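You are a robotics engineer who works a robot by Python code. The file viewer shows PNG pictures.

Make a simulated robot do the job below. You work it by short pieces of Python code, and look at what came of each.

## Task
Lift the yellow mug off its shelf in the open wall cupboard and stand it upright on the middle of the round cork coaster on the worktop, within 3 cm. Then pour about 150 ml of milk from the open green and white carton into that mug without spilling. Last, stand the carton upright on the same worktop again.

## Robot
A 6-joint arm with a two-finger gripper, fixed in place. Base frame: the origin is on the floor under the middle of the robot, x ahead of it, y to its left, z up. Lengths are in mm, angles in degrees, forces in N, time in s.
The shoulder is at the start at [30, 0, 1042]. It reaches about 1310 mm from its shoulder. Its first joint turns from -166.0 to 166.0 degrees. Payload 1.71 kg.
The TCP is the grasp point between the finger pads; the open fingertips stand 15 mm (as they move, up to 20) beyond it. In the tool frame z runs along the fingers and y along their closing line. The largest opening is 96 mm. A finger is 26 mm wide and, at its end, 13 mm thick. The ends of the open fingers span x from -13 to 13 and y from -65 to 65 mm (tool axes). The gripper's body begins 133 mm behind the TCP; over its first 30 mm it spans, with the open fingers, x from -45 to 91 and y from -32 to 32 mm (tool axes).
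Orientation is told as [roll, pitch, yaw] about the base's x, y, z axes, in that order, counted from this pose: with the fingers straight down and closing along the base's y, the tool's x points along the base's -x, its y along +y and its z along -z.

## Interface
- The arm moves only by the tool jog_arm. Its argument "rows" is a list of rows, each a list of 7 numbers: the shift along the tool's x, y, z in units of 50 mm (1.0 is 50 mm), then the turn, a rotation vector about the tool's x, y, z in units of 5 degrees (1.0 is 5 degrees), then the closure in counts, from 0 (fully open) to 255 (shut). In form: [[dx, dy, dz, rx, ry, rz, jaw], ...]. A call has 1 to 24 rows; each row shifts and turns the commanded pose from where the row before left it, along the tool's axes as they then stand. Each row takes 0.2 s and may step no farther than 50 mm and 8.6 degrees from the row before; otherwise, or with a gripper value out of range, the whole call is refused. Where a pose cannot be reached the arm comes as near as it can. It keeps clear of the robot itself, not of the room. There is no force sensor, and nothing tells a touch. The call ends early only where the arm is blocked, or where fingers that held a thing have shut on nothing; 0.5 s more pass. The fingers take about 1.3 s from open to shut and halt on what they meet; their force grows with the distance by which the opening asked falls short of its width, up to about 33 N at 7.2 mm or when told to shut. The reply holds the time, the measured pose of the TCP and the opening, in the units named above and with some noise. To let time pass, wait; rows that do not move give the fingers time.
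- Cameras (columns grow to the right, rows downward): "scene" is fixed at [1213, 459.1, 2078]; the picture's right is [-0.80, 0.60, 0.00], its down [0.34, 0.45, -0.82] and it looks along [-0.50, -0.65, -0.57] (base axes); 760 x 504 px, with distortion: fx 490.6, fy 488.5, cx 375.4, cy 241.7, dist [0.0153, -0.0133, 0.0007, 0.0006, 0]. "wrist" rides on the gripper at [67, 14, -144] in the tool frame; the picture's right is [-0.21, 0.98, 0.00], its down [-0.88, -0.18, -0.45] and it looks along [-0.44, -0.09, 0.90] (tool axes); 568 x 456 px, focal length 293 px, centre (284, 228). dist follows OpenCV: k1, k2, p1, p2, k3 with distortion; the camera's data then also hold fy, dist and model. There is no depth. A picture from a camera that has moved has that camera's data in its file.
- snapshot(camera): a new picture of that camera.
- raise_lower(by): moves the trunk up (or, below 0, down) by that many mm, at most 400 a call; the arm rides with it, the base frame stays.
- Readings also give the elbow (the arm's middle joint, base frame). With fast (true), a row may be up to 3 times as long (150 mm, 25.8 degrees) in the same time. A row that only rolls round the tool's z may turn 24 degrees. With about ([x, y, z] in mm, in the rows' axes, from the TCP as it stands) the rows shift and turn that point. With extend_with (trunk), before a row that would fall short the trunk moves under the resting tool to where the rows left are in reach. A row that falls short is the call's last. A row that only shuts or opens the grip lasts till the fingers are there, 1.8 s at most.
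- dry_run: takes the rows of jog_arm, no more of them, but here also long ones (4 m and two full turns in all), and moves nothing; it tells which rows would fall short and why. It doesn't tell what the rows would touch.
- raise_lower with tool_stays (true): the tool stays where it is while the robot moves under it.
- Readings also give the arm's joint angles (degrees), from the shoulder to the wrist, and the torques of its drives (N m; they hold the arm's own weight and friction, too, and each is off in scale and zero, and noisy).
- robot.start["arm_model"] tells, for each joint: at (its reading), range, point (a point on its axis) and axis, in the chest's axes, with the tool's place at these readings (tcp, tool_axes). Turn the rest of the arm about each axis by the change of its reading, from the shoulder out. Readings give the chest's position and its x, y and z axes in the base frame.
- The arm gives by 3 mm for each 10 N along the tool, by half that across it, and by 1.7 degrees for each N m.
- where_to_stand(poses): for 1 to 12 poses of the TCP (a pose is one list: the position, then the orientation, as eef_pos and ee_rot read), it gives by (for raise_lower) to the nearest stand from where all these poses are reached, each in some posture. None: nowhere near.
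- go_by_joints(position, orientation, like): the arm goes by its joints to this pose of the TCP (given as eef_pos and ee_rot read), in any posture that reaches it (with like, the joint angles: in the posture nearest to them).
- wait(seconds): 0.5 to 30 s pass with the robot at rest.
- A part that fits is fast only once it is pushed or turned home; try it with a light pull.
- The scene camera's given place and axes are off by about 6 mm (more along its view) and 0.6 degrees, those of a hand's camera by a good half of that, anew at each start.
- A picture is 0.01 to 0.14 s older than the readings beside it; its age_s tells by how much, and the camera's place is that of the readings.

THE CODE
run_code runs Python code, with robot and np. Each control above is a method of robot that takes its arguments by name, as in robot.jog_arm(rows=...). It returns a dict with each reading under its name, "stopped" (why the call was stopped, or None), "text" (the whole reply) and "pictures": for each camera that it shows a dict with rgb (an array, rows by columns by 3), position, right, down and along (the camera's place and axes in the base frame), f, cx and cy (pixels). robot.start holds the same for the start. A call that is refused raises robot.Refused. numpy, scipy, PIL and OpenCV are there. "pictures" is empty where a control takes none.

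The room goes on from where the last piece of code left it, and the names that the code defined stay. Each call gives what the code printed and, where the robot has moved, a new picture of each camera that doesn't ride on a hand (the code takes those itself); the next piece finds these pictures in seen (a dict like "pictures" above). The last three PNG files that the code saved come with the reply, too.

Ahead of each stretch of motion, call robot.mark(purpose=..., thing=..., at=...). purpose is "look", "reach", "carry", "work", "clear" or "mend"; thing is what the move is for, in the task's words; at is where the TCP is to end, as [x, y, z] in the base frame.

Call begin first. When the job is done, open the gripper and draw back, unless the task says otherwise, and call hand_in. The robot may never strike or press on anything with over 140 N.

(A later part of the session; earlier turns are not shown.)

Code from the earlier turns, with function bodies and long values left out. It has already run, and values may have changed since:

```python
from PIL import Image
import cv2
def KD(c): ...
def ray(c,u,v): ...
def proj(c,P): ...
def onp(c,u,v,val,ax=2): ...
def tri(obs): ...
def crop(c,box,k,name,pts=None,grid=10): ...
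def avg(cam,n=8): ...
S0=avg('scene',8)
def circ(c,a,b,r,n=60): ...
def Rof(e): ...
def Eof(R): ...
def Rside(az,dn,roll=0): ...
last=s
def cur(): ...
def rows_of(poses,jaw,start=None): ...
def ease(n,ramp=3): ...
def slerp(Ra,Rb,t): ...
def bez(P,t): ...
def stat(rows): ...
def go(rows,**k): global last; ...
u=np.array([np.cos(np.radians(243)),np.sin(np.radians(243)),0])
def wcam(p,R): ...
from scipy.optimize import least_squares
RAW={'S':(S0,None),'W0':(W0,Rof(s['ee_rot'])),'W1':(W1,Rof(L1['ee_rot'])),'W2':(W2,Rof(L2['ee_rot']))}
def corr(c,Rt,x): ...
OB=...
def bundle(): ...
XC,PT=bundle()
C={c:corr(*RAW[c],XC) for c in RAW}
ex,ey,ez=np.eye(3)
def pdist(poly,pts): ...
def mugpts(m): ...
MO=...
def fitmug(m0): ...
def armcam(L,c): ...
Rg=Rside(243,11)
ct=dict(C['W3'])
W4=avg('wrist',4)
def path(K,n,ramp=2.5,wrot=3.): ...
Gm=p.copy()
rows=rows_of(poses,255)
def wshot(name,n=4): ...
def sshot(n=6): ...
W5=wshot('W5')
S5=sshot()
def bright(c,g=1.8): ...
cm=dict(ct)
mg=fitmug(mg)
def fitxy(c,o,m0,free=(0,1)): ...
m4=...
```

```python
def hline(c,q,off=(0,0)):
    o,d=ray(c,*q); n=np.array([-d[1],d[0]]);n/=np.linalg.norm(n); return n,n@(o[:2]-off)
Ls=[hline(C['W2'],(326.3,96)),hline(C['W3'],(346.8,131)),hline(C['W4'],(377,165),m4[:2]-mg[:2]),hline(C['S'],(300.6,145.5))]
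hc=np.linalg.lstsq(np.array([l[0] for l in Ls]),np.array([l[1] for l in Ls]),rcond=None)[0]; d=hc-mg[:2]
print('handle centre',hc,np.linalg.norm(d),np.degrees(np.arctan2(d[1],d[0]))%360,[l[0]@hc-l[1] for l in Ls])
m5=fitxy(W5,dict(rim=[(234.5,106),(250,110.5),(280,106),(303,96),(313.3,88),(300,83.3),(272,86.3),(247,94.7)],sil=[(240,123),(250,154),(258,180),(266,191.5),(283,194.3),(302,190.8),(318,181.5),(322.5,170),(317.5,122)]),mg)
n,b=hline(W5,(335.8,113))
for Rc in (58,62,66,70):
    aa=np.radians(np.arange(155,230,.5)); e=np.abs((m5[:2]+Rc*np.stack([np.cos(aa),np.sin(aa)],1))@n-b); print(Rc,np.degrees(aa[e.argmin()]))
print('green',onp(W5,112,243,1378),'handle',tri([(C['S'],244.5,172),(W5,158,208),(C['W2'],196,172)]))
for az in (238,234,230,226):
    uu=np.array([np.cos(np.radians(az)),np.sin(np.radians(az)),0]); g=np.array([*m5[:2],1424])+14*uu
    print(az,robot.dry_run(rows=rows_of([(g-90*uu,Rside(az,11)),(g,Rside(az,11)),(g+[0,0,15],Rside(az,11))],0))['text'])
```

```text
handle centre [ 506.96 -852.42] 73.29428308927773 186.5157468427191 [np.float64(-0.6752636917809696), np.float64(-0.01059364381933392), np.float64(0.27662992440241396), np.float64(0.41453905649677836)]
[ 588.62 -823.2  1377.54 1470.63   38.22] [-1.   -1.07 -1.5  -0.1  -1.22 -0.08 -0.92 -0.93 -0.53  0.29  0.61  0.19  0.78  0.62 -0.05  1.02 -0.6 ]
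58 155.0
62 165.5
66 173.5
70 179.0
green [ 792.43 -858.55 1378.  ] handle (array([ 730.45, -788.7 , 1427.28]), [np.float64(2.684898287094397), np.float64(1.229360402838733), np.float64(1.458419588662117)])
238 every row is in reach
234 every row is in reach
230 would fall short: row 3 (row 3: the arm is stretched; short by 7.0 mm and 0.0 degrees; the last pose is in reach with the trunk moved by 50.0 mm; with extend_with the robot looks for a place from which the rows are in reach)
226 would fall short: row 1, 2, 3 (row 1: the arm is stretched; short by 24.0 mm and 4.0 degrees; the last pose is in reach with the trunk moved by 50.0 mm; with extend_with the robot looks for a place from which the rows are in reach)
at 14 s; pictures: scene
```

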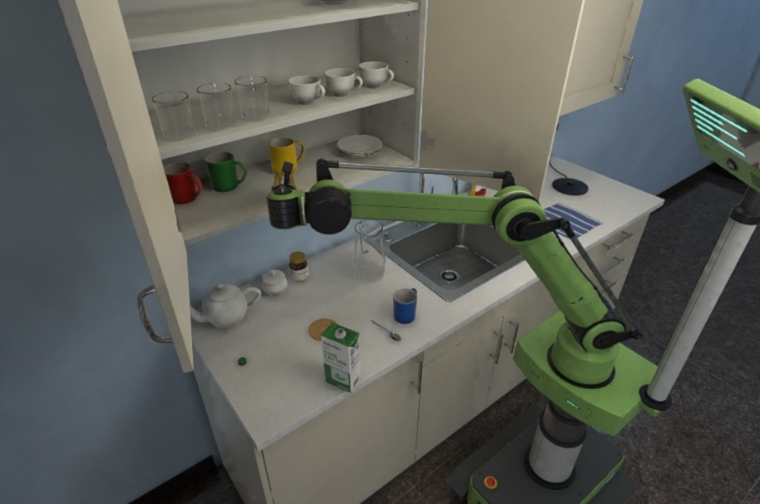

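```python
def U(az): return np.array([np.cos(np.radians(az)),np.sin(np.radians(az)),0])
az=234.5; u=U(az); G=np.array([*m5[:2],1430.])+15*u
p,R=cur()
K=[[*p,243,11,0],[*(G-110*u+[0,0,3]),az+1,8.5,0],[*(G-60*u),az,8,0],[*G,az,8,0]]
poses=path(K,12,3.5); rows=rows_of(poses,0); print(stat(rows),[round((G-q)@u) for q,_ in poses])
print(robot.dry_run(rows=rows)['text'])
robot.mark(purpose='mend',thing='yellow mug',at=G.tolist())
go(rows); print(G)
W6=wshot('W6'); L6=last
a,b=mugpts(m5)
crop(bright(W6,1.5),(140,90,440,380),4,'a.png',pts=proj(W6,np.vstack([a,b])),grid=20)
```

```text
(12, np.float64(22.78272765991135), np.float64(2.162353387587414)) [187, 179, 164, 143, 122, 99, 77, 54, 31, 14, 4, 0]
every row is in reach
time: 16.3
eef_pos: [580.3, -833.9, 1428.9]
ee_rot: [-0.6, 82.2, 54.0]
width: 96.3
joint angles: [43.1, 48.2, 0.0, 77.4, -81.6, 82.3, -90.3]
joint torques: [-0.37, -43.56, -1.44, -18.51, -1.26, 0.09, 0.06]
elbow: [300.5, -253.2, 1372.0]
joints allow a turn about the tool's z of: [260.0, -80.0]
trunk travel left (down, up): [-209.0, 181.0]
chest position: [16.1, 0.3, 1041.3]
chest axes: [[0.9999, 0.0, -0.0158], [0.0, 1.0, 0.0001], [0.0158, -0.0001, 0.9999]]
[ 579.91 -835.42 1430.  ]
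at 16 s; pictures: scene, a.png
```

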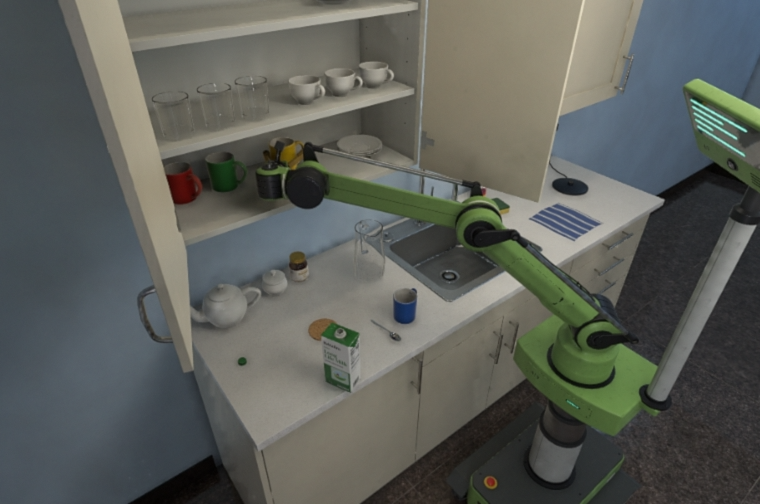

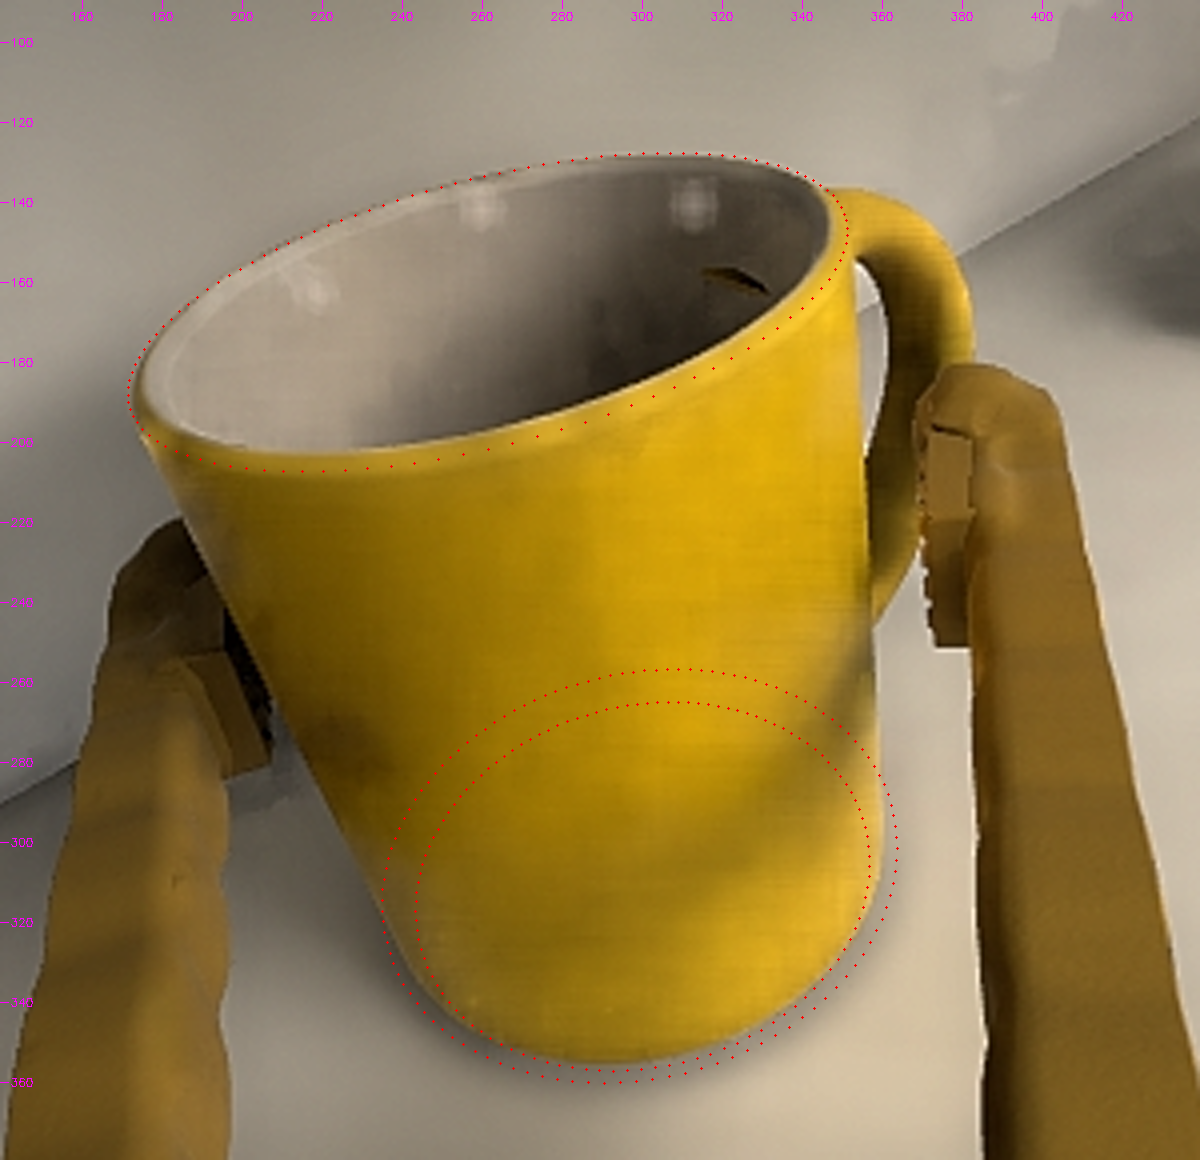

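```python
go([[0,0,0,0,0,0,255]])
W7=wshot('W7'); L7=last
p,R=cur(); Gm=p.copy()
robot.mark(purpose='carry',thing='yellow mug',at=[636.5,-573.5,964])
go(rows_of([(p+[0,0,8*t],R) for t in ease(3,2)],255))
W8=wshot('W8'); L8=last
crop(bright(W7,1.5),(140,90,440,380),3,'a.png',pts=proj(W6,np.vstack([a,b])),grid=20)
crop(bright(W8,1.5),(140,90,440,380),3,'b.png',pts=proj(W6,np.vstack([a,b])),grid=20)
```

```text
time: 17.5
eef_pos: [581.2, -833.5, 1428.7]
ee_rot: [0.0, 82.2, 54.5]
width: 85.3
joint angles: [43.1, 48.2, 0.0, 77.4, -81.7, 82.4, -90.4]
joint torques: [-0.04, -42.66, -1.53, -18.76, -1.2, 0.0, 0.02]
elbow: [302.4, -252.6, 1372.2]
joints allow a turn about the tool's z of: [260.0, -80.0]
trunk travel left (down, up): [-209.0, 181.0]
chest position: [16.1, 0.3, 1041.3]
chest axes: [[0.9999, 0.0, -0.0157], [0.0, 1.0, 0.0001], [0.0157, -0.0001, 0.9999]]
time: 18.5
eef_pos: [580.6, -834.7, 1437.4]
ee_rot: [0.2, 82.3, 54.7]
width: 85.3
joint angles: [43.2, 48.7, 0.0, 76.0, -81.7, 82.3, -90.4]
joint torques: [0.65, -44.98, -1.76, -20.01, -1.91, 0.23, -0.03]
elbow: [298.9, -256.7, 1371.8]
joints allow a turn about the tool's z of: [260.0, -80.0]
trunk travel left (down, up): [-209.0, 181.0]
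chest position: [16.2, 0.2, 1041.3]
chest axes: [[0.9999, 0.0, -0.0159], [0.0, 1.0, 0.0002], [0.0159, -0.0002, 0.9999]]
at 19 s; pictures: scene, a.png, b.png
```

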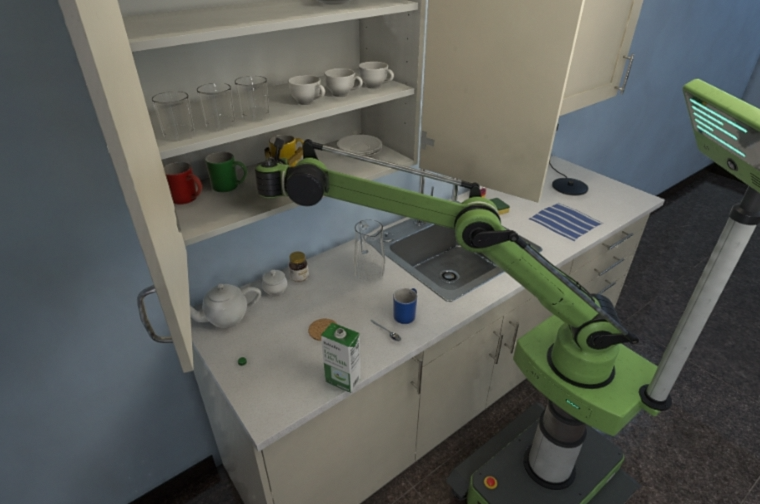

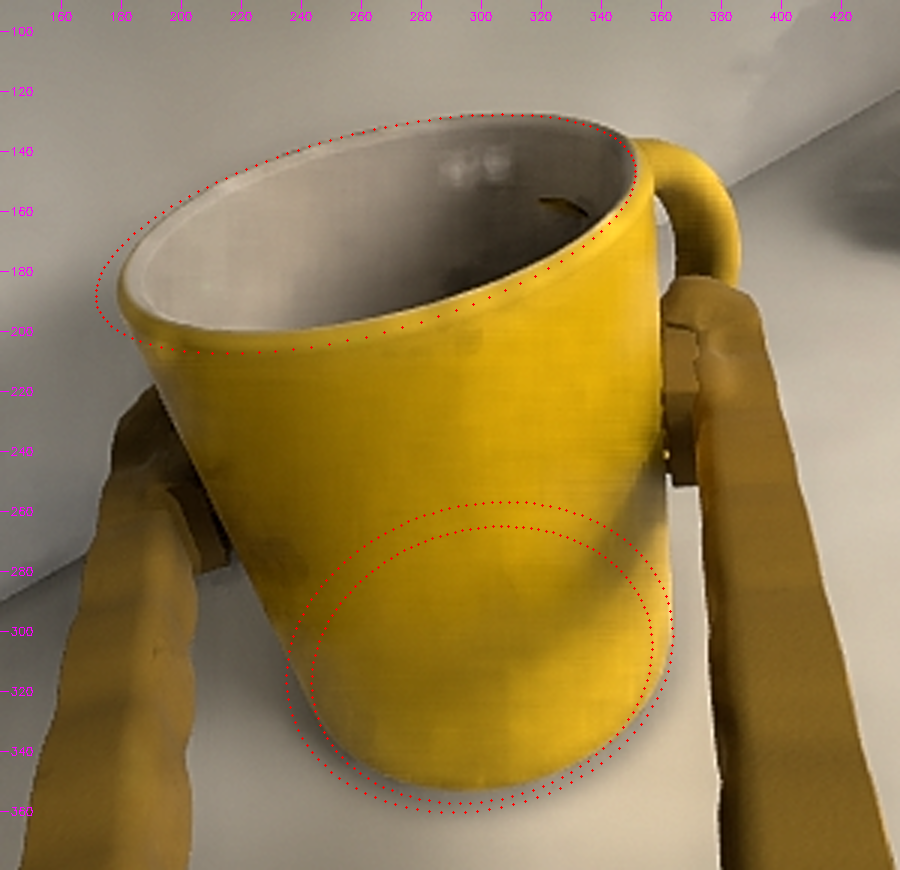

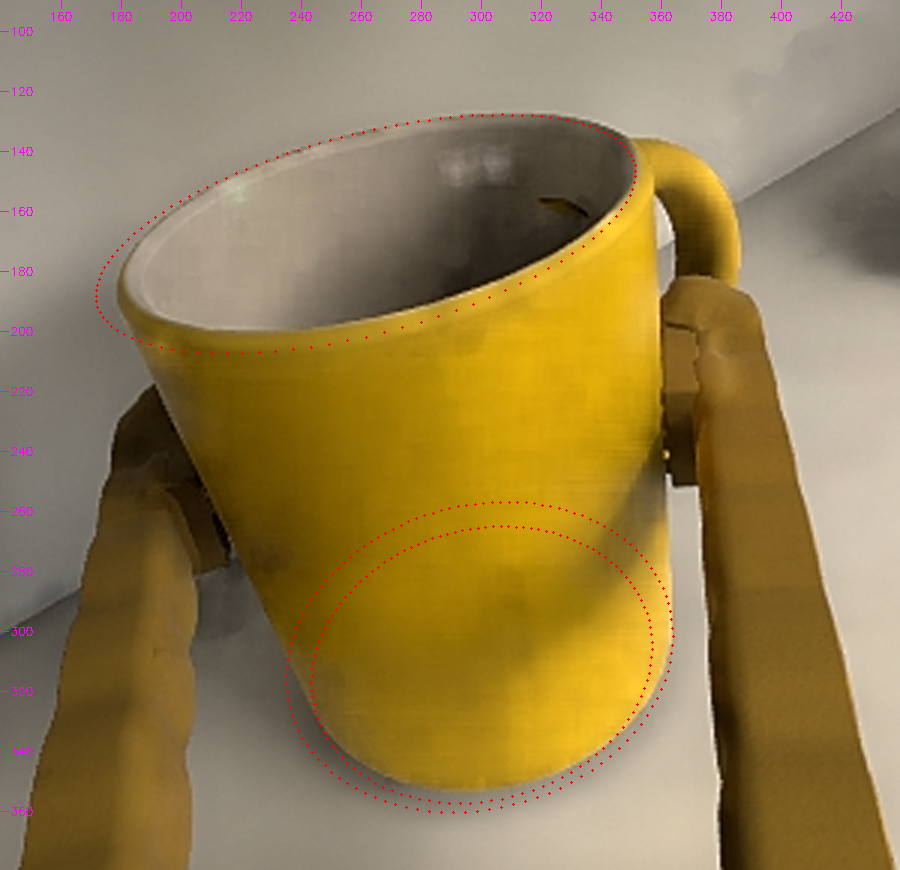

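```python
p,R=cur()
K=[[*p,az,8,0],[*(p-40*U(245)+[0,0,3]),az+1,8,0],[*(p-150*U(250)+[0,0,3]),az+6,8,0]]
rows=rows_of(path(K,8,3),255); print(stat(rows))
go(rows)
W9=wshot('W9'); L9=last
crop(bright(W9,1.2),(140,90,440,380),3,'b.png',pts=proj(W6,np.vstack([a,b])),grid=20)
```

```text
(8, np.float64(28.98390839853098), np.float64(1.273187844023618))
time: 20.6
eef_pos: [632.9, -693.0, 1442.6]
ee_rot: [0.1, 81.8, 60.6]
width: 85.3
joint angles: [34.1, 35.2, 0.0, 85.0, -81.3, 85.3, -89.9]
joint torques: [0.09, -38.5, -1.36, -21.25, -2.01, 0.32, 0.0]
elbow: [269.7, -163.6, 1448.5]
joints allow a turn about the tool's z of: [260.0, -80.0]
trunk travel left (down, up): [-209.0, 181.0]
chest position: [16.3, 0.1, 1041.3]
chest axes: [[0.9999, 0.0, -0.0159], [0.0, 1.0, 0.0004], [0.0159, -0.0004, 0.9999]]
at 21 s; pictures: scene, b.png
```

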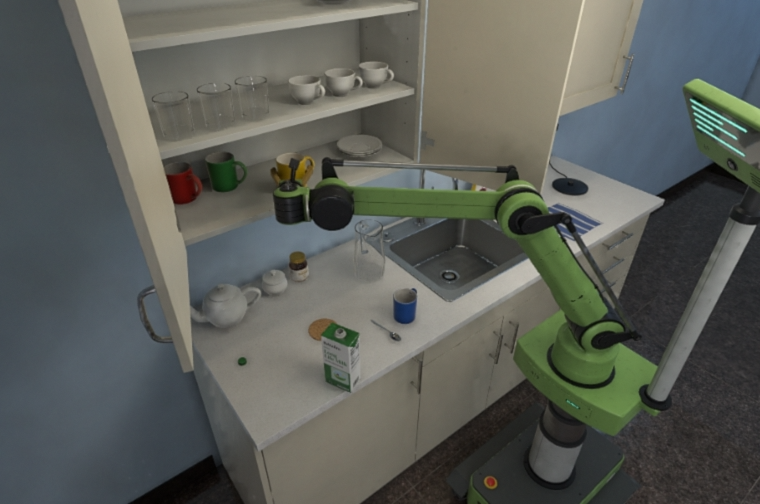

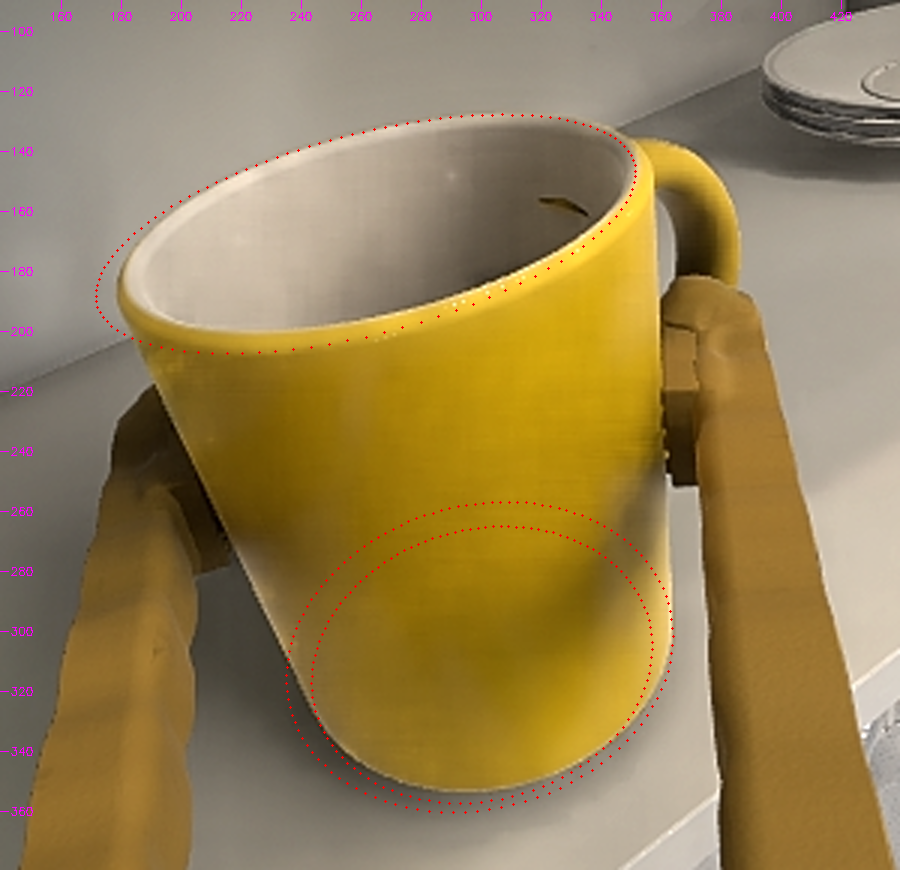

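```python
p,R=cur(); CO=np.array([637.3,-575,0]); Tc=CO+12*U(296)
K=[[*p,240.5,8,0],[662,-610,1443,244,8,0],[676,-560,1430,248,8,0],[674,-542,1370,257,8,0],[655,-550,1260,279,8,0],[644,-578,1130,295,8,0],[*Tc[:2],988,296,8,0]]
poses=path(K,24,4); rows=rows_of(poses,255); print(stat(rows))
for q,Q in poses[::2]: print(q,q-252*Q[:,2])
d=robot.dry_run(rows=rows)['text']; print(d)
if d.startswith('every'):
    robot.mark(purpose='carry',thing='yellow mug',at=[*Tc[:2].tolist(),964])
    go(rows)
    W10=wshot('W10'); L10=last; S10=sshot()
    crop(W10,(0,0,568,456),2,'w.png',pts=proj(W10,circ([637.3,-575,912],ex,ey,46)),grid=40)
    crop(S10,(280,260,400,370),8,'b.png')
```

```text
(24, np.float64(31.133969043109065), np.float64(5.59873815102399))
[ 634.59 -688.66 1442.66] [ 757.13 -471.26 1477.73]
[ 645.97 -658.15 1442.92] [ 764.73 -438.67 1477.99]
[ 664.33 -602.57 1442.65] [ 772.08 -377.48 1477.72]
[ 675.81 -552.79 1419.03] [ 761.34 -318.35 1454.11]
[ 673.54 -542.04 1363.39] [ 724.75 -297.8  1398.46]
[ 664.54 -544.82 1311.27] [ 668.69 -295.31 1346.34]
[ 654.8  -550.19 1258.3 ] [ 614.63 -303.9  1293.37]
[ 648.72 -562.14 1203.61] [ 571.19 -324.94 1238.68]
[ 644.49 -575.91 1146.27] [ 541.29 -348.7  1181.34]
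[ 643.26 -581.79 1084.42] [ 535.69 -356.62 1119.49]
[ 642.67 -585.11 1025.36] [ 533.55 -360.69 1060.43]
[ 642.56 -585.77  992.67] [ 533.17 -361.48 1027.74]
every row is in reach
time: 25.6
eef_pos: [640.9, -585.2, 985.5]
ee_rot: [-0.9, 82.2, 115.2]
width: 85.3
joint angles: [36.6, 36.8, 0.0, 153.4, -74.1, 28.1, -103.2]
joint torques: [0.82, -31.23, -1.72, -11.93, -0.87, -0.21, 0.03]
elbow: [269.2, -178.6, 1443.2]
joints allow a turn about the tool's z of: [270.0, -60.0]
trunk travel left (down, up): [-209.0, 181.0]
chest position: [16.1, 0.3, 1041.3]
chest axes: [[0.9999, 0.0, -0.0158], [0.0, 1.0, 0.0001], [0.0158, -0.0001, 0.9999]]
at 26 s; pictures: scene, w.png, b.png
```

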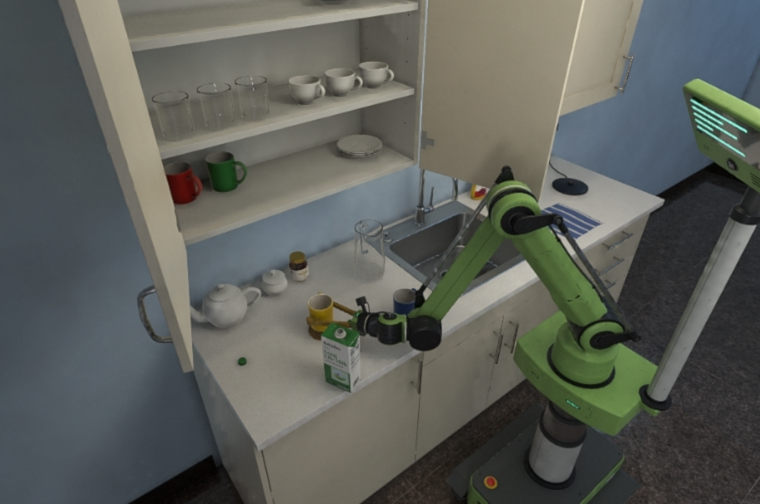

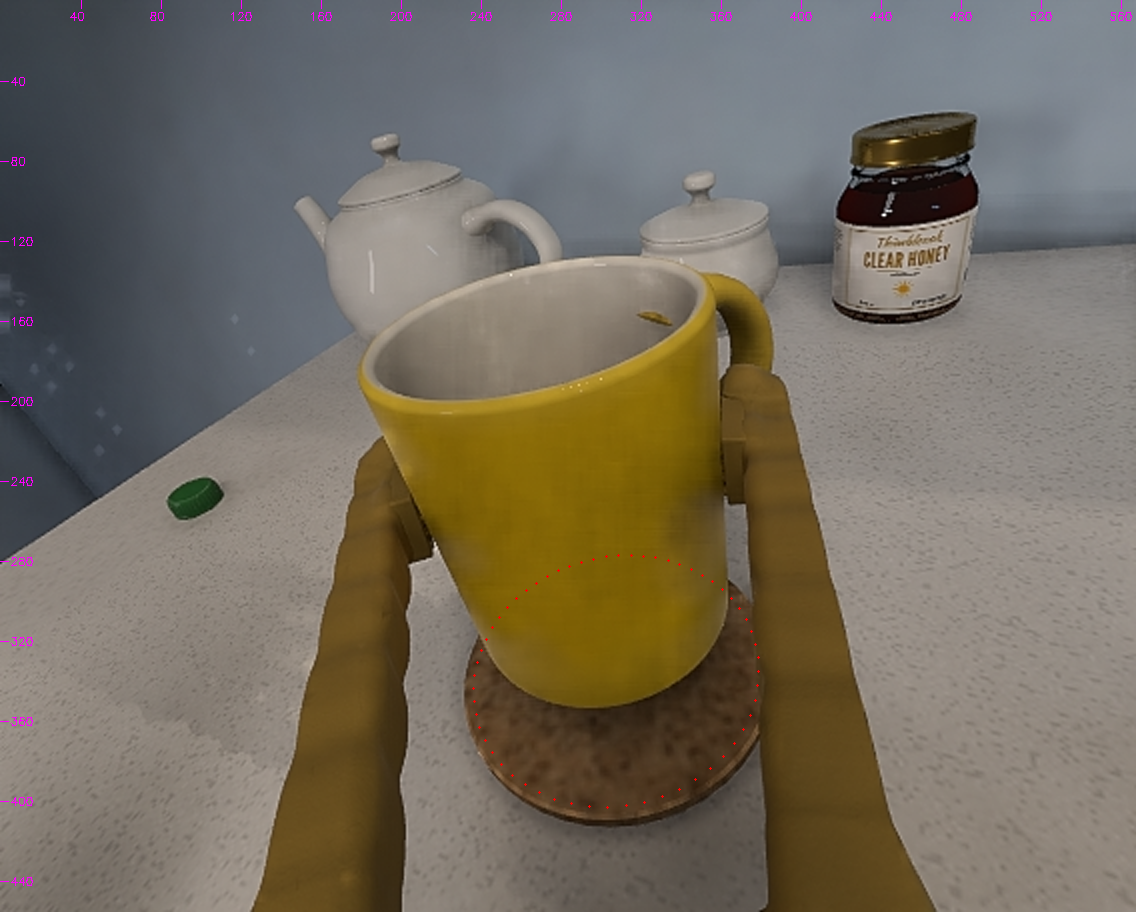

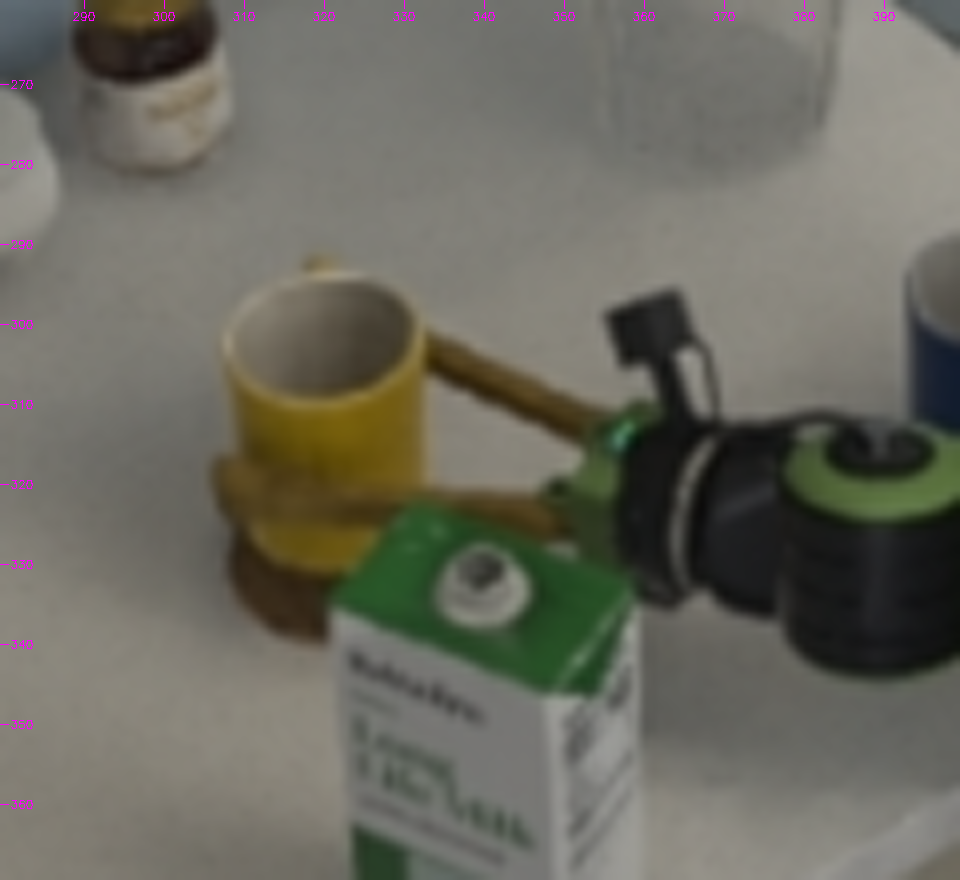

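```python
OB['tea']['W10']=(192.5,71.3); OB['sugar']['W10']=(349.3,90.5); OB['cap']['W10']=(96.5,246.3); OB['jam']['W10']=(457,62.5)
XC,PT=bundle(); C={c:corr(*RAW[c],XC) for c in RAW}
print({k:PT[k] for k in('corner','coaster','cap','spout','b2')})
co1=[(257.4,200),(262,186),(278,177.8),(290,182.5),(295.5,195),(290,209),(274,216.6),(262,211.3)]
co10=[(231.5,346),(238,319),(243,383),(270,405.5),(303,412.5),(340,404),(370,382),(365,291),(377,311)]
def res(x):
    P=np.vstack([circ(x[:3],ex,ey,x[3],120),circ(x[:3]-[0,0,5],ex,ey,x[3],120)])
    return np.r_[pdist(proj(C['W1'],P),co1)*2,pdist(proj(C['W10'],P),co10)]
o=least_squares(res,np.array([637,-575,912,49.]),diff_step=1e-4); print(o.x,o.fun); cst=o.x
m10=fitxy(C['W10'],dict(rim=[(179,185),(190,202),(222,207),(280,197),(335,171),(357,146),(340,131.5),(305,127.5),(250,136.5),(200,160)],sil=[(192,218),(220,278),(243,327),(265,347.5),(297,353.5),(335,343),(358,322),(363.5,300),(359,190)]),[637,-575,934,1027,38.2],(0,1,2))
print(cur()[0]-m10[:3])
crop(C['W10'],(220,270,400,430),6,'a.png',pts=proj(C['W10'],circ(cst[:3],ex,ey,cst[3])),grid=20)
```

```text
cam [ -2.45 -10.01  -0.88   0.23  -0.17  -0.54   0.75   0.73   1.1   -0.17   0.     0.02] rms 0.24310780608623764
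{'corner': array([1000.53, -329.03,  906.63]), 'coaster': array([ 636.4 , -577.04,  907.61]), 'cap': array([ 909.64, -612.07,  914.24]), 'spout': array([ 704.39, -366.26, 1109.65]), 'b2': array([ 712.64, -315.04,  907.41])}
[ 637.95 -575.7   913.29   49.11] [-0.28 -0.98 -0.98 -0.63 -0.5   0.1  -0.17 -0.25  0.31  0.37 -0.32  0.01  0.26  0.47 -0.73 -0.52  2.  ]
[ 637.15 -578.76  935.22 1028.22   38.2 ] [-0.31 -2.32 -2.02 -0.55  0.94 -2.85 -0.52 -0.55 -0.96  0.22 -0.71 -0.19  0.35  1.15  1.45  0.95  0.45  2.12 -1.48]
[ 3.75 -6.44 50.28]
at 26 s; pictures: a.png
```

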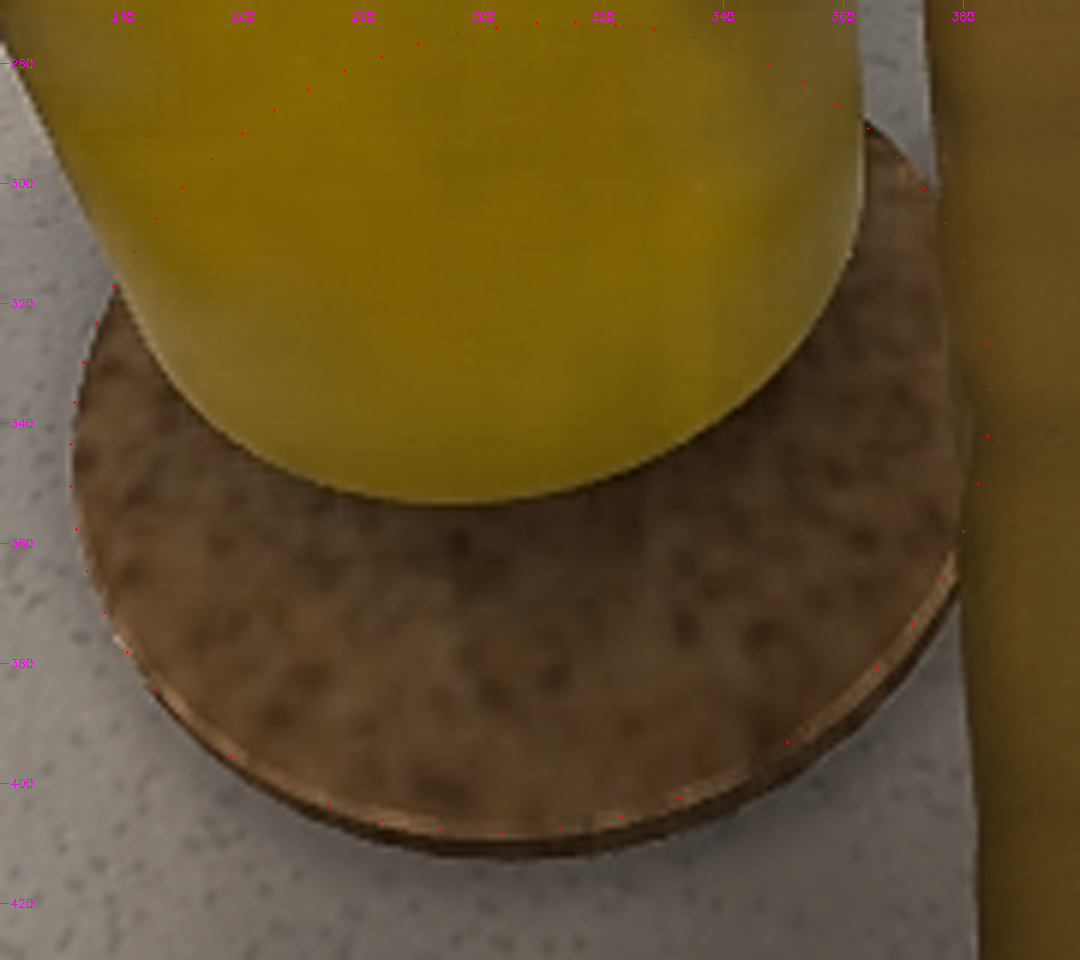

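```python
p,R=cur()
go(rows_of([(p+np.array([1,2.5,-23])*t,R) for t in (0.25,0.6,0.82,0.94,1)],255))
W11=wshot('W11'); L11=last
crop(W11,(160,110,410,410),4,'a.png',pts=proj(W11,circ(cst[:3],ex,ey,cst[3])),grid=20)
def shift(A,B,box):
    x0,y0,x1,y1=box; a=cv2.cvtColor(A['rgb'],cv2.COLOR_RGB2GRAY)[y0:y1,x0:x1]; b=cv2.cvtColor(B['rgb'],cv2.COLOR_RGB2GRAY)[y0-12:y1+12,x0-12:x1+12]
    a=cv2.resize(a,None,fx=4,fy=4,interpolation=cv2.INTER_CUBIC);b=cv2.resize(b,None,fx=4,fy=4,interpolation=cv2.INTER_CUBIC)
    r=cv2.matchTemplate(b,a,cv2.TM_CCOEFF_NORMED); _,v,_,l=cv2.minMaxLoc(r); return np.array(l)/4-12,round(v,2)
print(shift(W10,W11,(312,148,345,170)))
```

```text
time: 26.9
eef_pos: [641.5, -582.5, 967.4]
ee_rot: [0.0, 82.1, 115.9]
width: 85.3
joint angles: [36.4, 39.1, 0.0, 155.6, -73.9, 28.4, -103.5]
joint torques: [-1.21, -28.58, -1.11, -6.74, 1.04, 0.49, 0.3]
elbow: [281.7, -184.4, 1428.1]
joints allow a turn about the tool's z of: [270.0, -60.0]
trunk travel left (down, up): [-209.0, 181.0]
chest position: [15.6, 1.0, 1042.3]
chest axes: [[0.9999, 0.0, -0.0151], [0.0, 1.0, -0.0004], [0.0151, 0.0004, 0.9999]]
(array([ 0.75, -0.25]), 0.96)
at 27 s; pictures: scene, a.png
```

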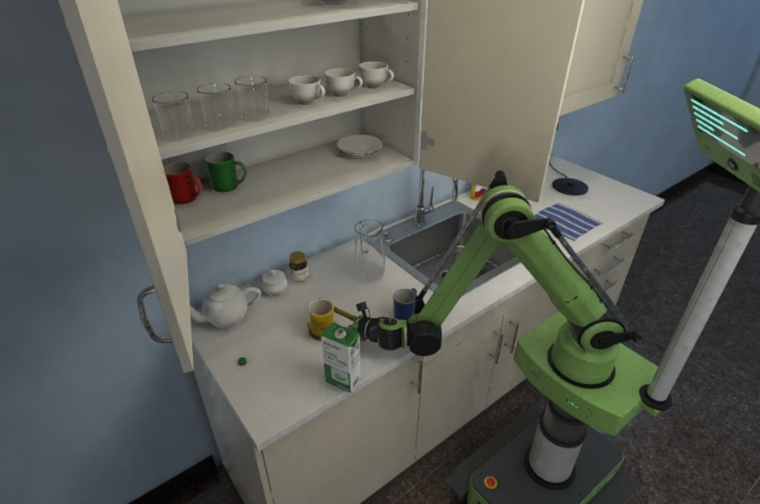

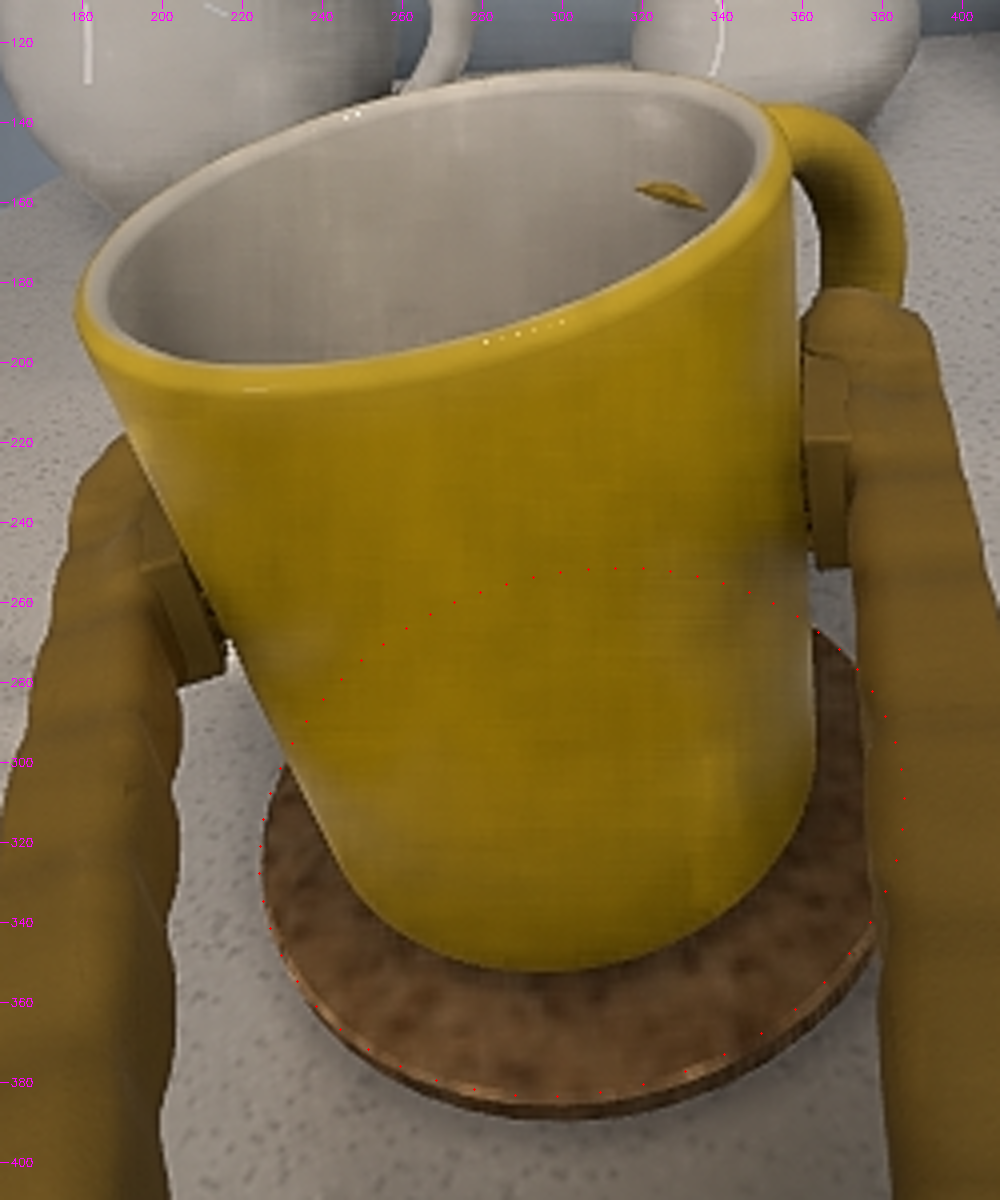

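```python
ct2=dict(ct); ct2['position']=np.array([66.45,13.35,-144.2])
cm2=dict(ct2)
for k in('position','right','down','along'): cm2[k]=ct2[k]*[1,-1,1]
def edges(W):
    im=W['rgb'].astype(int); m=((im[...,0]-im[...,2])>0.45*im[...,0])&(im[...,0]>40)
    Ls=[];Rs_=[]
    for v in range(236,456,4):
        c0=int(284+(v-228)*0.2)
        l=np.where(m[v,:c0])[0]; r=np.where(m[v,c0:])[0]
        if len(l): Ls.append((l.max()+.5,v))
        if len(r): Rs_.append((c0+r.min()-.5,v))
    return np.array(Ls),np.array(Rs_)
for nm in('W3','W5'):
    Le,Re=edges(C[nm]); print(nm)
    ang=lambda c,q:(lambda d:np.arctan2(d[0],d[2]))(ray(c,*q)[1])
    aL=np.array([ang(ct2,q) for q in Le])
    for q in Re[::3]:
        a_=ang(ct2,q)
        if a_<aL.min() or a_>aL.max(): continue
        l=[np.interp(-a_,-aL,Le[:,i]) for i in(0,1)]
        print(q,np.array(l),tri([(ct2,*q),(cm2,*l)])[0],onp(ct2,*q,-10,0))
crop(bright(C['W3'],1.6),(100,170,480,456),3,'a.png',grid=20)
crop(bright(C['W5'],1.2),(100,170,480,456),3,'b.png',grid=20)
crop(bright(S0,1.6),(450,380,550,490),9,'c.png',grid=20)
```

```text
W3
[284.5 236. ] [284.5 236. ] [ -0.07   0.   -15.71] [-10.    -1.99   3.46]
[287.5 248. ] [206.5  262.98] [ 38.17   8.24 -94.8 ] [-10.    -0.45 -10.65]
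[382.5 260. ] [196.5  292.76] [ -4.04  39.2  -44.5 ] [-10.    41.39 -36.06]
[382.5 272. ] [195.36 304.29] [ -2.3   36.31 -54.41] [-10.    38.88 -44.35]
[383.5 284. ] [195.44 315.76] [ -2.92  34.81 -60.42] [-10.    37.   -51.86]
[384.5 296. ] [196.5  327.07] [ -4.45  33.72 -64.81] [-10.    35.31 -58.59]
[383.5 308. ] [194.87 338.5 ] [ -1.69  30.99 -73.17] [-10.    33.14 -64.5 ]
[383.5 320. ] [194.95 349.81] [ -1.48  29.46 -78.23] [-10.    31.48 -69.95]
[384.5 332. ] [196.5  361.04] [ -3.22  28.76 -81.12] [-10.    30.26 -74.98]
[385.5 344. ] [196.5  372.51] [ -3.61  27.83 -84.98] [-10.    29.15 -79.58]
[389.5 356. ] [194.32 384.7 ] [ -4.34  27.79 -88.41] [-10.    28.95 -83.94]
[389.5 368. ] [193.53 396.12] [ -3.38  26.47 -92.66] [-10.    27.71 -87.77]
[390.5 380. ] [196.29 407.16] [ -5.79  26.08 -94.26] [-10.    26.82 -91.35]
[392.5 392. ] [197.15 418.61] [ -7.37  25.8  -96.41] [-10.    26.25 -94.71]
[393.5 404. ] [197.5  429.99] [ -7.83  25.13 -99.11] [-10.    25.47 -97.79]
[393.5 416. ] [196.5  441.41] [  -6.65   24.03 -102.54] [ -10.     24.52 -100.63]
W5
[299.5 236. ] [274.5 240.7] [-6.66  6.82 -6.21] [-10.     6.52   0.1 ]
[301.5 248. ] [272.86 253.27] [ -6.22   7.19 -19.76] [-10.     6.87 -13.28]
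[306.5 260. ] [261.37 268.13] [  2.05   9.35 -44.04] [-10.     8.61 -25.29]
[318.5 272. ] [256.79 282.86] [ -5.16  13.17 -43.41] [-10.    13.16 -36.6 ]
[321.5 284. ] [251.5  296.05] [ -2.04  13.45 -55.62] [-10.    13.46 -45.33]
[324.5 296. ] [251.43 308.3 ] [ -4.41  13.69 -59.72] [-10.    13.72 -53.06]
[328.5 308. ] [248.96 321.08] [ -5.22  14.26 -65.3 ] [-10.    14.32 -60.04]
[331.5 320. ] [243.5  334.14] [ -2.36  14.39 -74.01] [-10.    14.51 -66.21]
[333.5 332. ] [244.5  345.96] [ -4.49  14.29 -76.95] [-10.    14.36 -71.72]
[336.5 344. ] [241.88 358.49] [ -4.23  14.44 -81.87] [-10.    14.53 -76.79]
[341.5 356. ] [237.76 371.48] [ -4.29  15.14 -86.19] [-10.    15.28 -81.51]
[343.5 368. ] [233.5 384. ] [ -2.15  14.94 -91.68] [-10.    15.12 -85.67]
[346.5 380. ] [233.5  396.01] [ -3.87  15.09 -93.93] [-10.    15.24 -89.55]
[349.5 392. ] [232.46 408.15] [ -4.77  15.21 -96.61] [-10.    15.35 -93.12]
[353.5 404. ] [230.37 420.52] [ -5.54  15.57 -99.24] [-10.    15.7  -96.45]
[356.5 416. ] [227.29 432.85] [  -4.95   15.63 -102.46] [-10.    15.79 -99.51]
[358.5 428. ] [224.25 445.02] [  -3.85   15.45 -105.7 ] [ -10.     15.64 -102.33]
at 27 s; pictures: a.png, b.png, c.png
```

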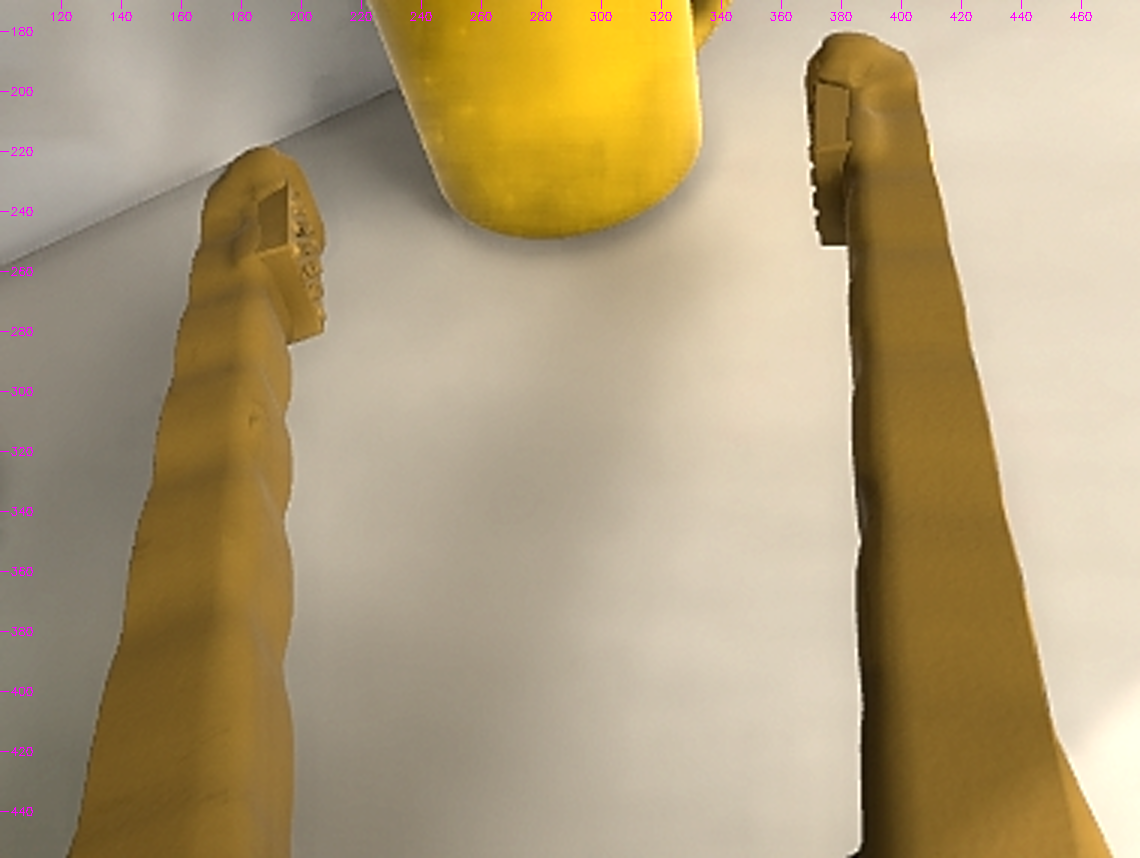

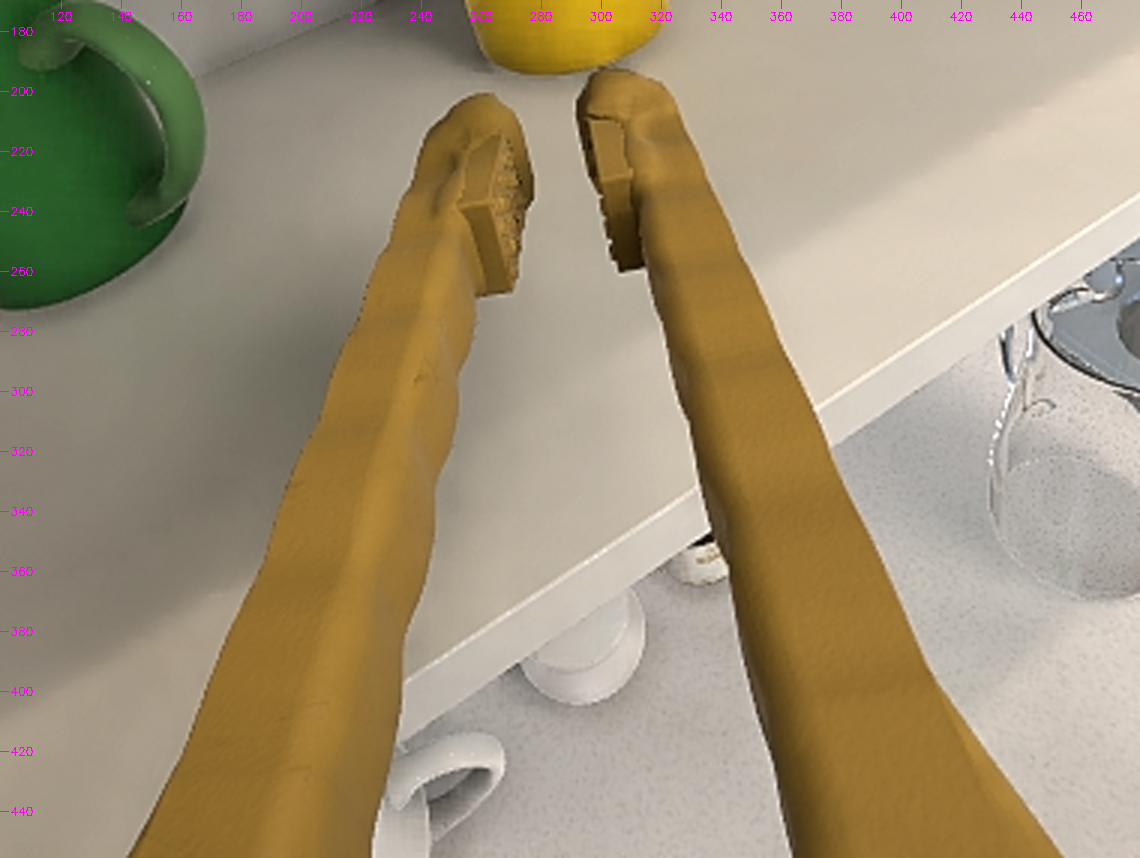

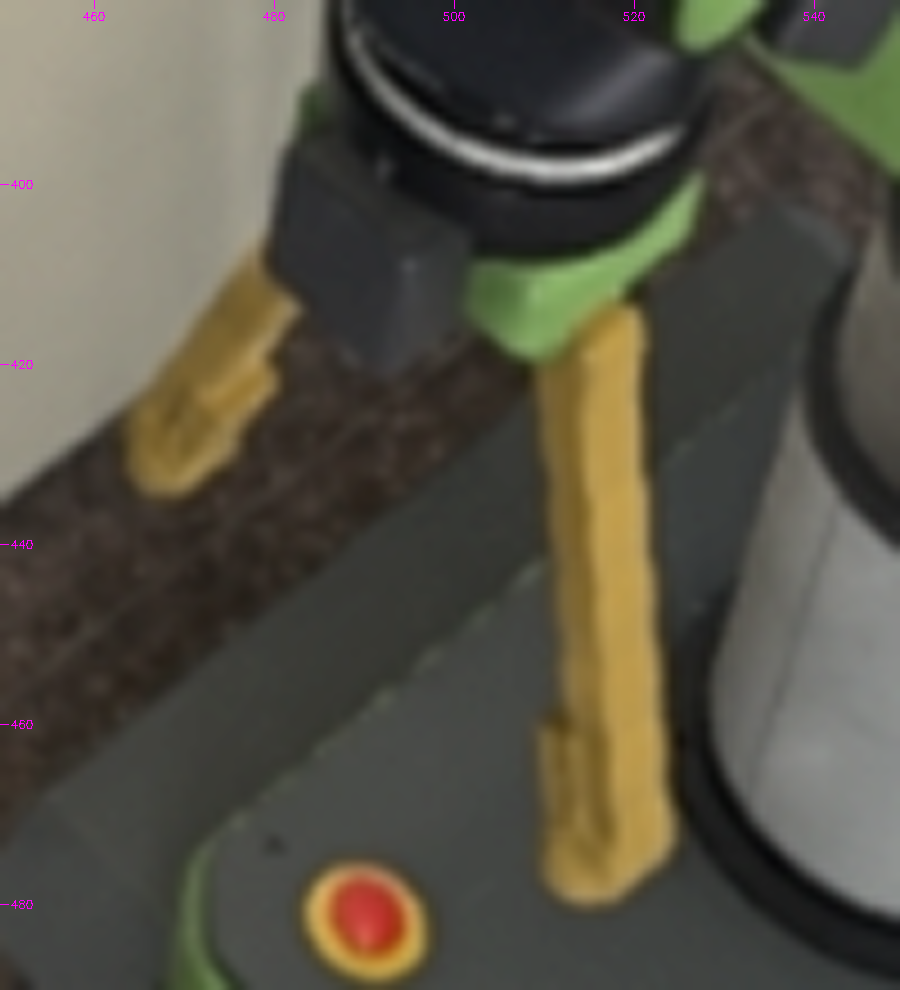

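```python
tp=np.array([PT[k] for k in('t1','t2','t3','t4')]); print(tp)
tp2=np.array([onp(C['W1'],*OB[k]['W1'],1099) for k in('t1','t2','t3','t4')]); print(tp2)
cc=tp2.mean(0); d=(tp2[0]+tp2[3]-tp2[1]-tp2[2])/2; caz=np.degrees(np.arctan2(d[1],d[0]))%360
print(cc,caz,np.linalg.norm(d),np.linalg.norm(tp2[0]+tp2[1]-tp2[2]-tp2[3])/2)
def CF(al,lat,z): q=cc+al*U(caz)+lat*U(caz-90); return [q[0],q[1],z]
p,R=cur()
robot.mark(purpose='clear',thing='yellow mug',at=(p-90*U(296)+[0,0,15]).tolist())
go([[0,0,0,0,0,0,0]])
p,R=cur()
K=[[*p,296,8,0],[*(p-60*U(296)+[0,0,10]),296,8,0],[*CF(10,143,1020),294,5,0],[*CF(-68,115,1046),289,2,0],[*CF(-95,55,1048),290,1,0],[*CF(-85,0,1046),caz,1,0]]
poses=path(K,14,3); rows=rows_of(poses,0); print(stat(rows))
for q,Q in poses: print(round((q-cc)@U(caz)),round((q-cc)@U(caz-90)),round(q[2]),end=' | ')
print(robot.dry_run(rows=rows)['text'])
```

```text
[[ 748.85 -394.26 1100.49]
 [ 711.94 -313.05 1099.96]
 [ 660.06 -337.41 1098.6 ]
 [ 696.04 -420.13 1095.79]]
[[ 749.14 -395.06 1099.  ]
 [ 711.67 -313.1  1099.  ]
 [ 659.89 -337.19 1099.  ]
 [ 696.63 -419.   1099.  ]]
[ 704.34 -366.08 1099.  ] 294.3768564925192 89.90028840500699 57.410366618442175
time: 27.5
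eef_pos: [643.2, -583.0, 964.0]
ee_rot: [0.5, 81.9, 116.5]
width: 96.0
joint angles: [36.3, 39.3, 0.0, 155.8, -73.8, 28.5, -103.6]
joint torques: [0.08, -31.29, -1.39, -10.07, -0.58, -0.1, 0.09]
elbow: [284.9, -186.5, 1427.0]
joints allow a turn about the tool's z of: [270.0, -60.0]
trunk travel left (down, up): [-209.0, 181.0]
chest position: [16.0, 0.6, 1042.0]
chest axes: [[0.9999, 0.0, -0.0156], [0.0, 1.0, 0.0], [0.0156, 0.0, 0.9999]]
(14, np.float64(34.732186057434504), np.float64(2.757722166412862))
165 146 965 | 147 146 967 | 117 147 973 | 84 148 984 | 53 149 999 | 23 146 1014 | -8 137 1027 | -38 127 1039 | -69 114 1046 | -89 87 1048 | -95 53 1048 | -92 23 1047 | -88 6 1046 | -85 0 1046 | every row is in reach
at 27 s; pictures: scene
```

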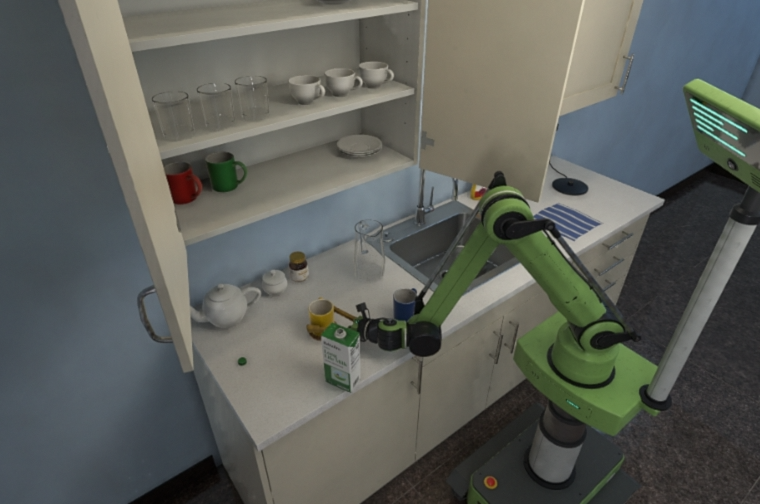

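```python
robot.mark(purpose='reach',thing='green and white carton',at=CF(1,0,1044))
go(rows)
W12=wshot('W12'); L12=last; S12=sshot(10)
def boxpts(c,az,z0,z1,n=12):
    cs=[c+a*U(az)*45+b*U(az-90)*28.7 for a,b in[(-1,-1),(-1,1),(1,1),(1,-1)]]; P=[]
    for i in range(4):
        A=cs[i].copy();Bq=cs[(i+1)%4].copy()
        for z in(z0,z1): A[2]=Bq[2]=z; P+=list(np.linspace(A,Bq,n))
        P+=list(np.linspace([*A[:2],z0],[*A[:2],z1],2*n))
    return np.array(P)
crop(W12,(0,0,568,456),2,'w.png',pts=proj(W12,boxpts(cc,caz,910,1099)),grid=40)
crop(S12,(280,280,400,400),8,'b.png')
```

```text
time: 30.7
eef_pos: [668.7, -289.2, 1045.3]
ee_rot: [-1.7, 89.2, 112.5]
width: 96.0
joint angles: [6.4, 28.5, 0.0, 156.5, -89.5, 59.4, -89.4]
joint torques: [0.99, -26.2, -1.0, -9.53, -0.93, 0.23, 0.02]
elbow: [268.8, -28.3, 1480.3]
joints allow a turn about the tool's z of: [260.0, -80.0]
trunk travel left (down, up): [-209.0, 181.0]
chest position: [16.8, 0.2, 1040.5]
chest axes: [[0.9999, 0.0, -0.0157], [0.0, 1.0, -0.0001], [0.0157, 0.0001, 0.9999]]
at 31 s; pictures: scene, w.png, b.png
```

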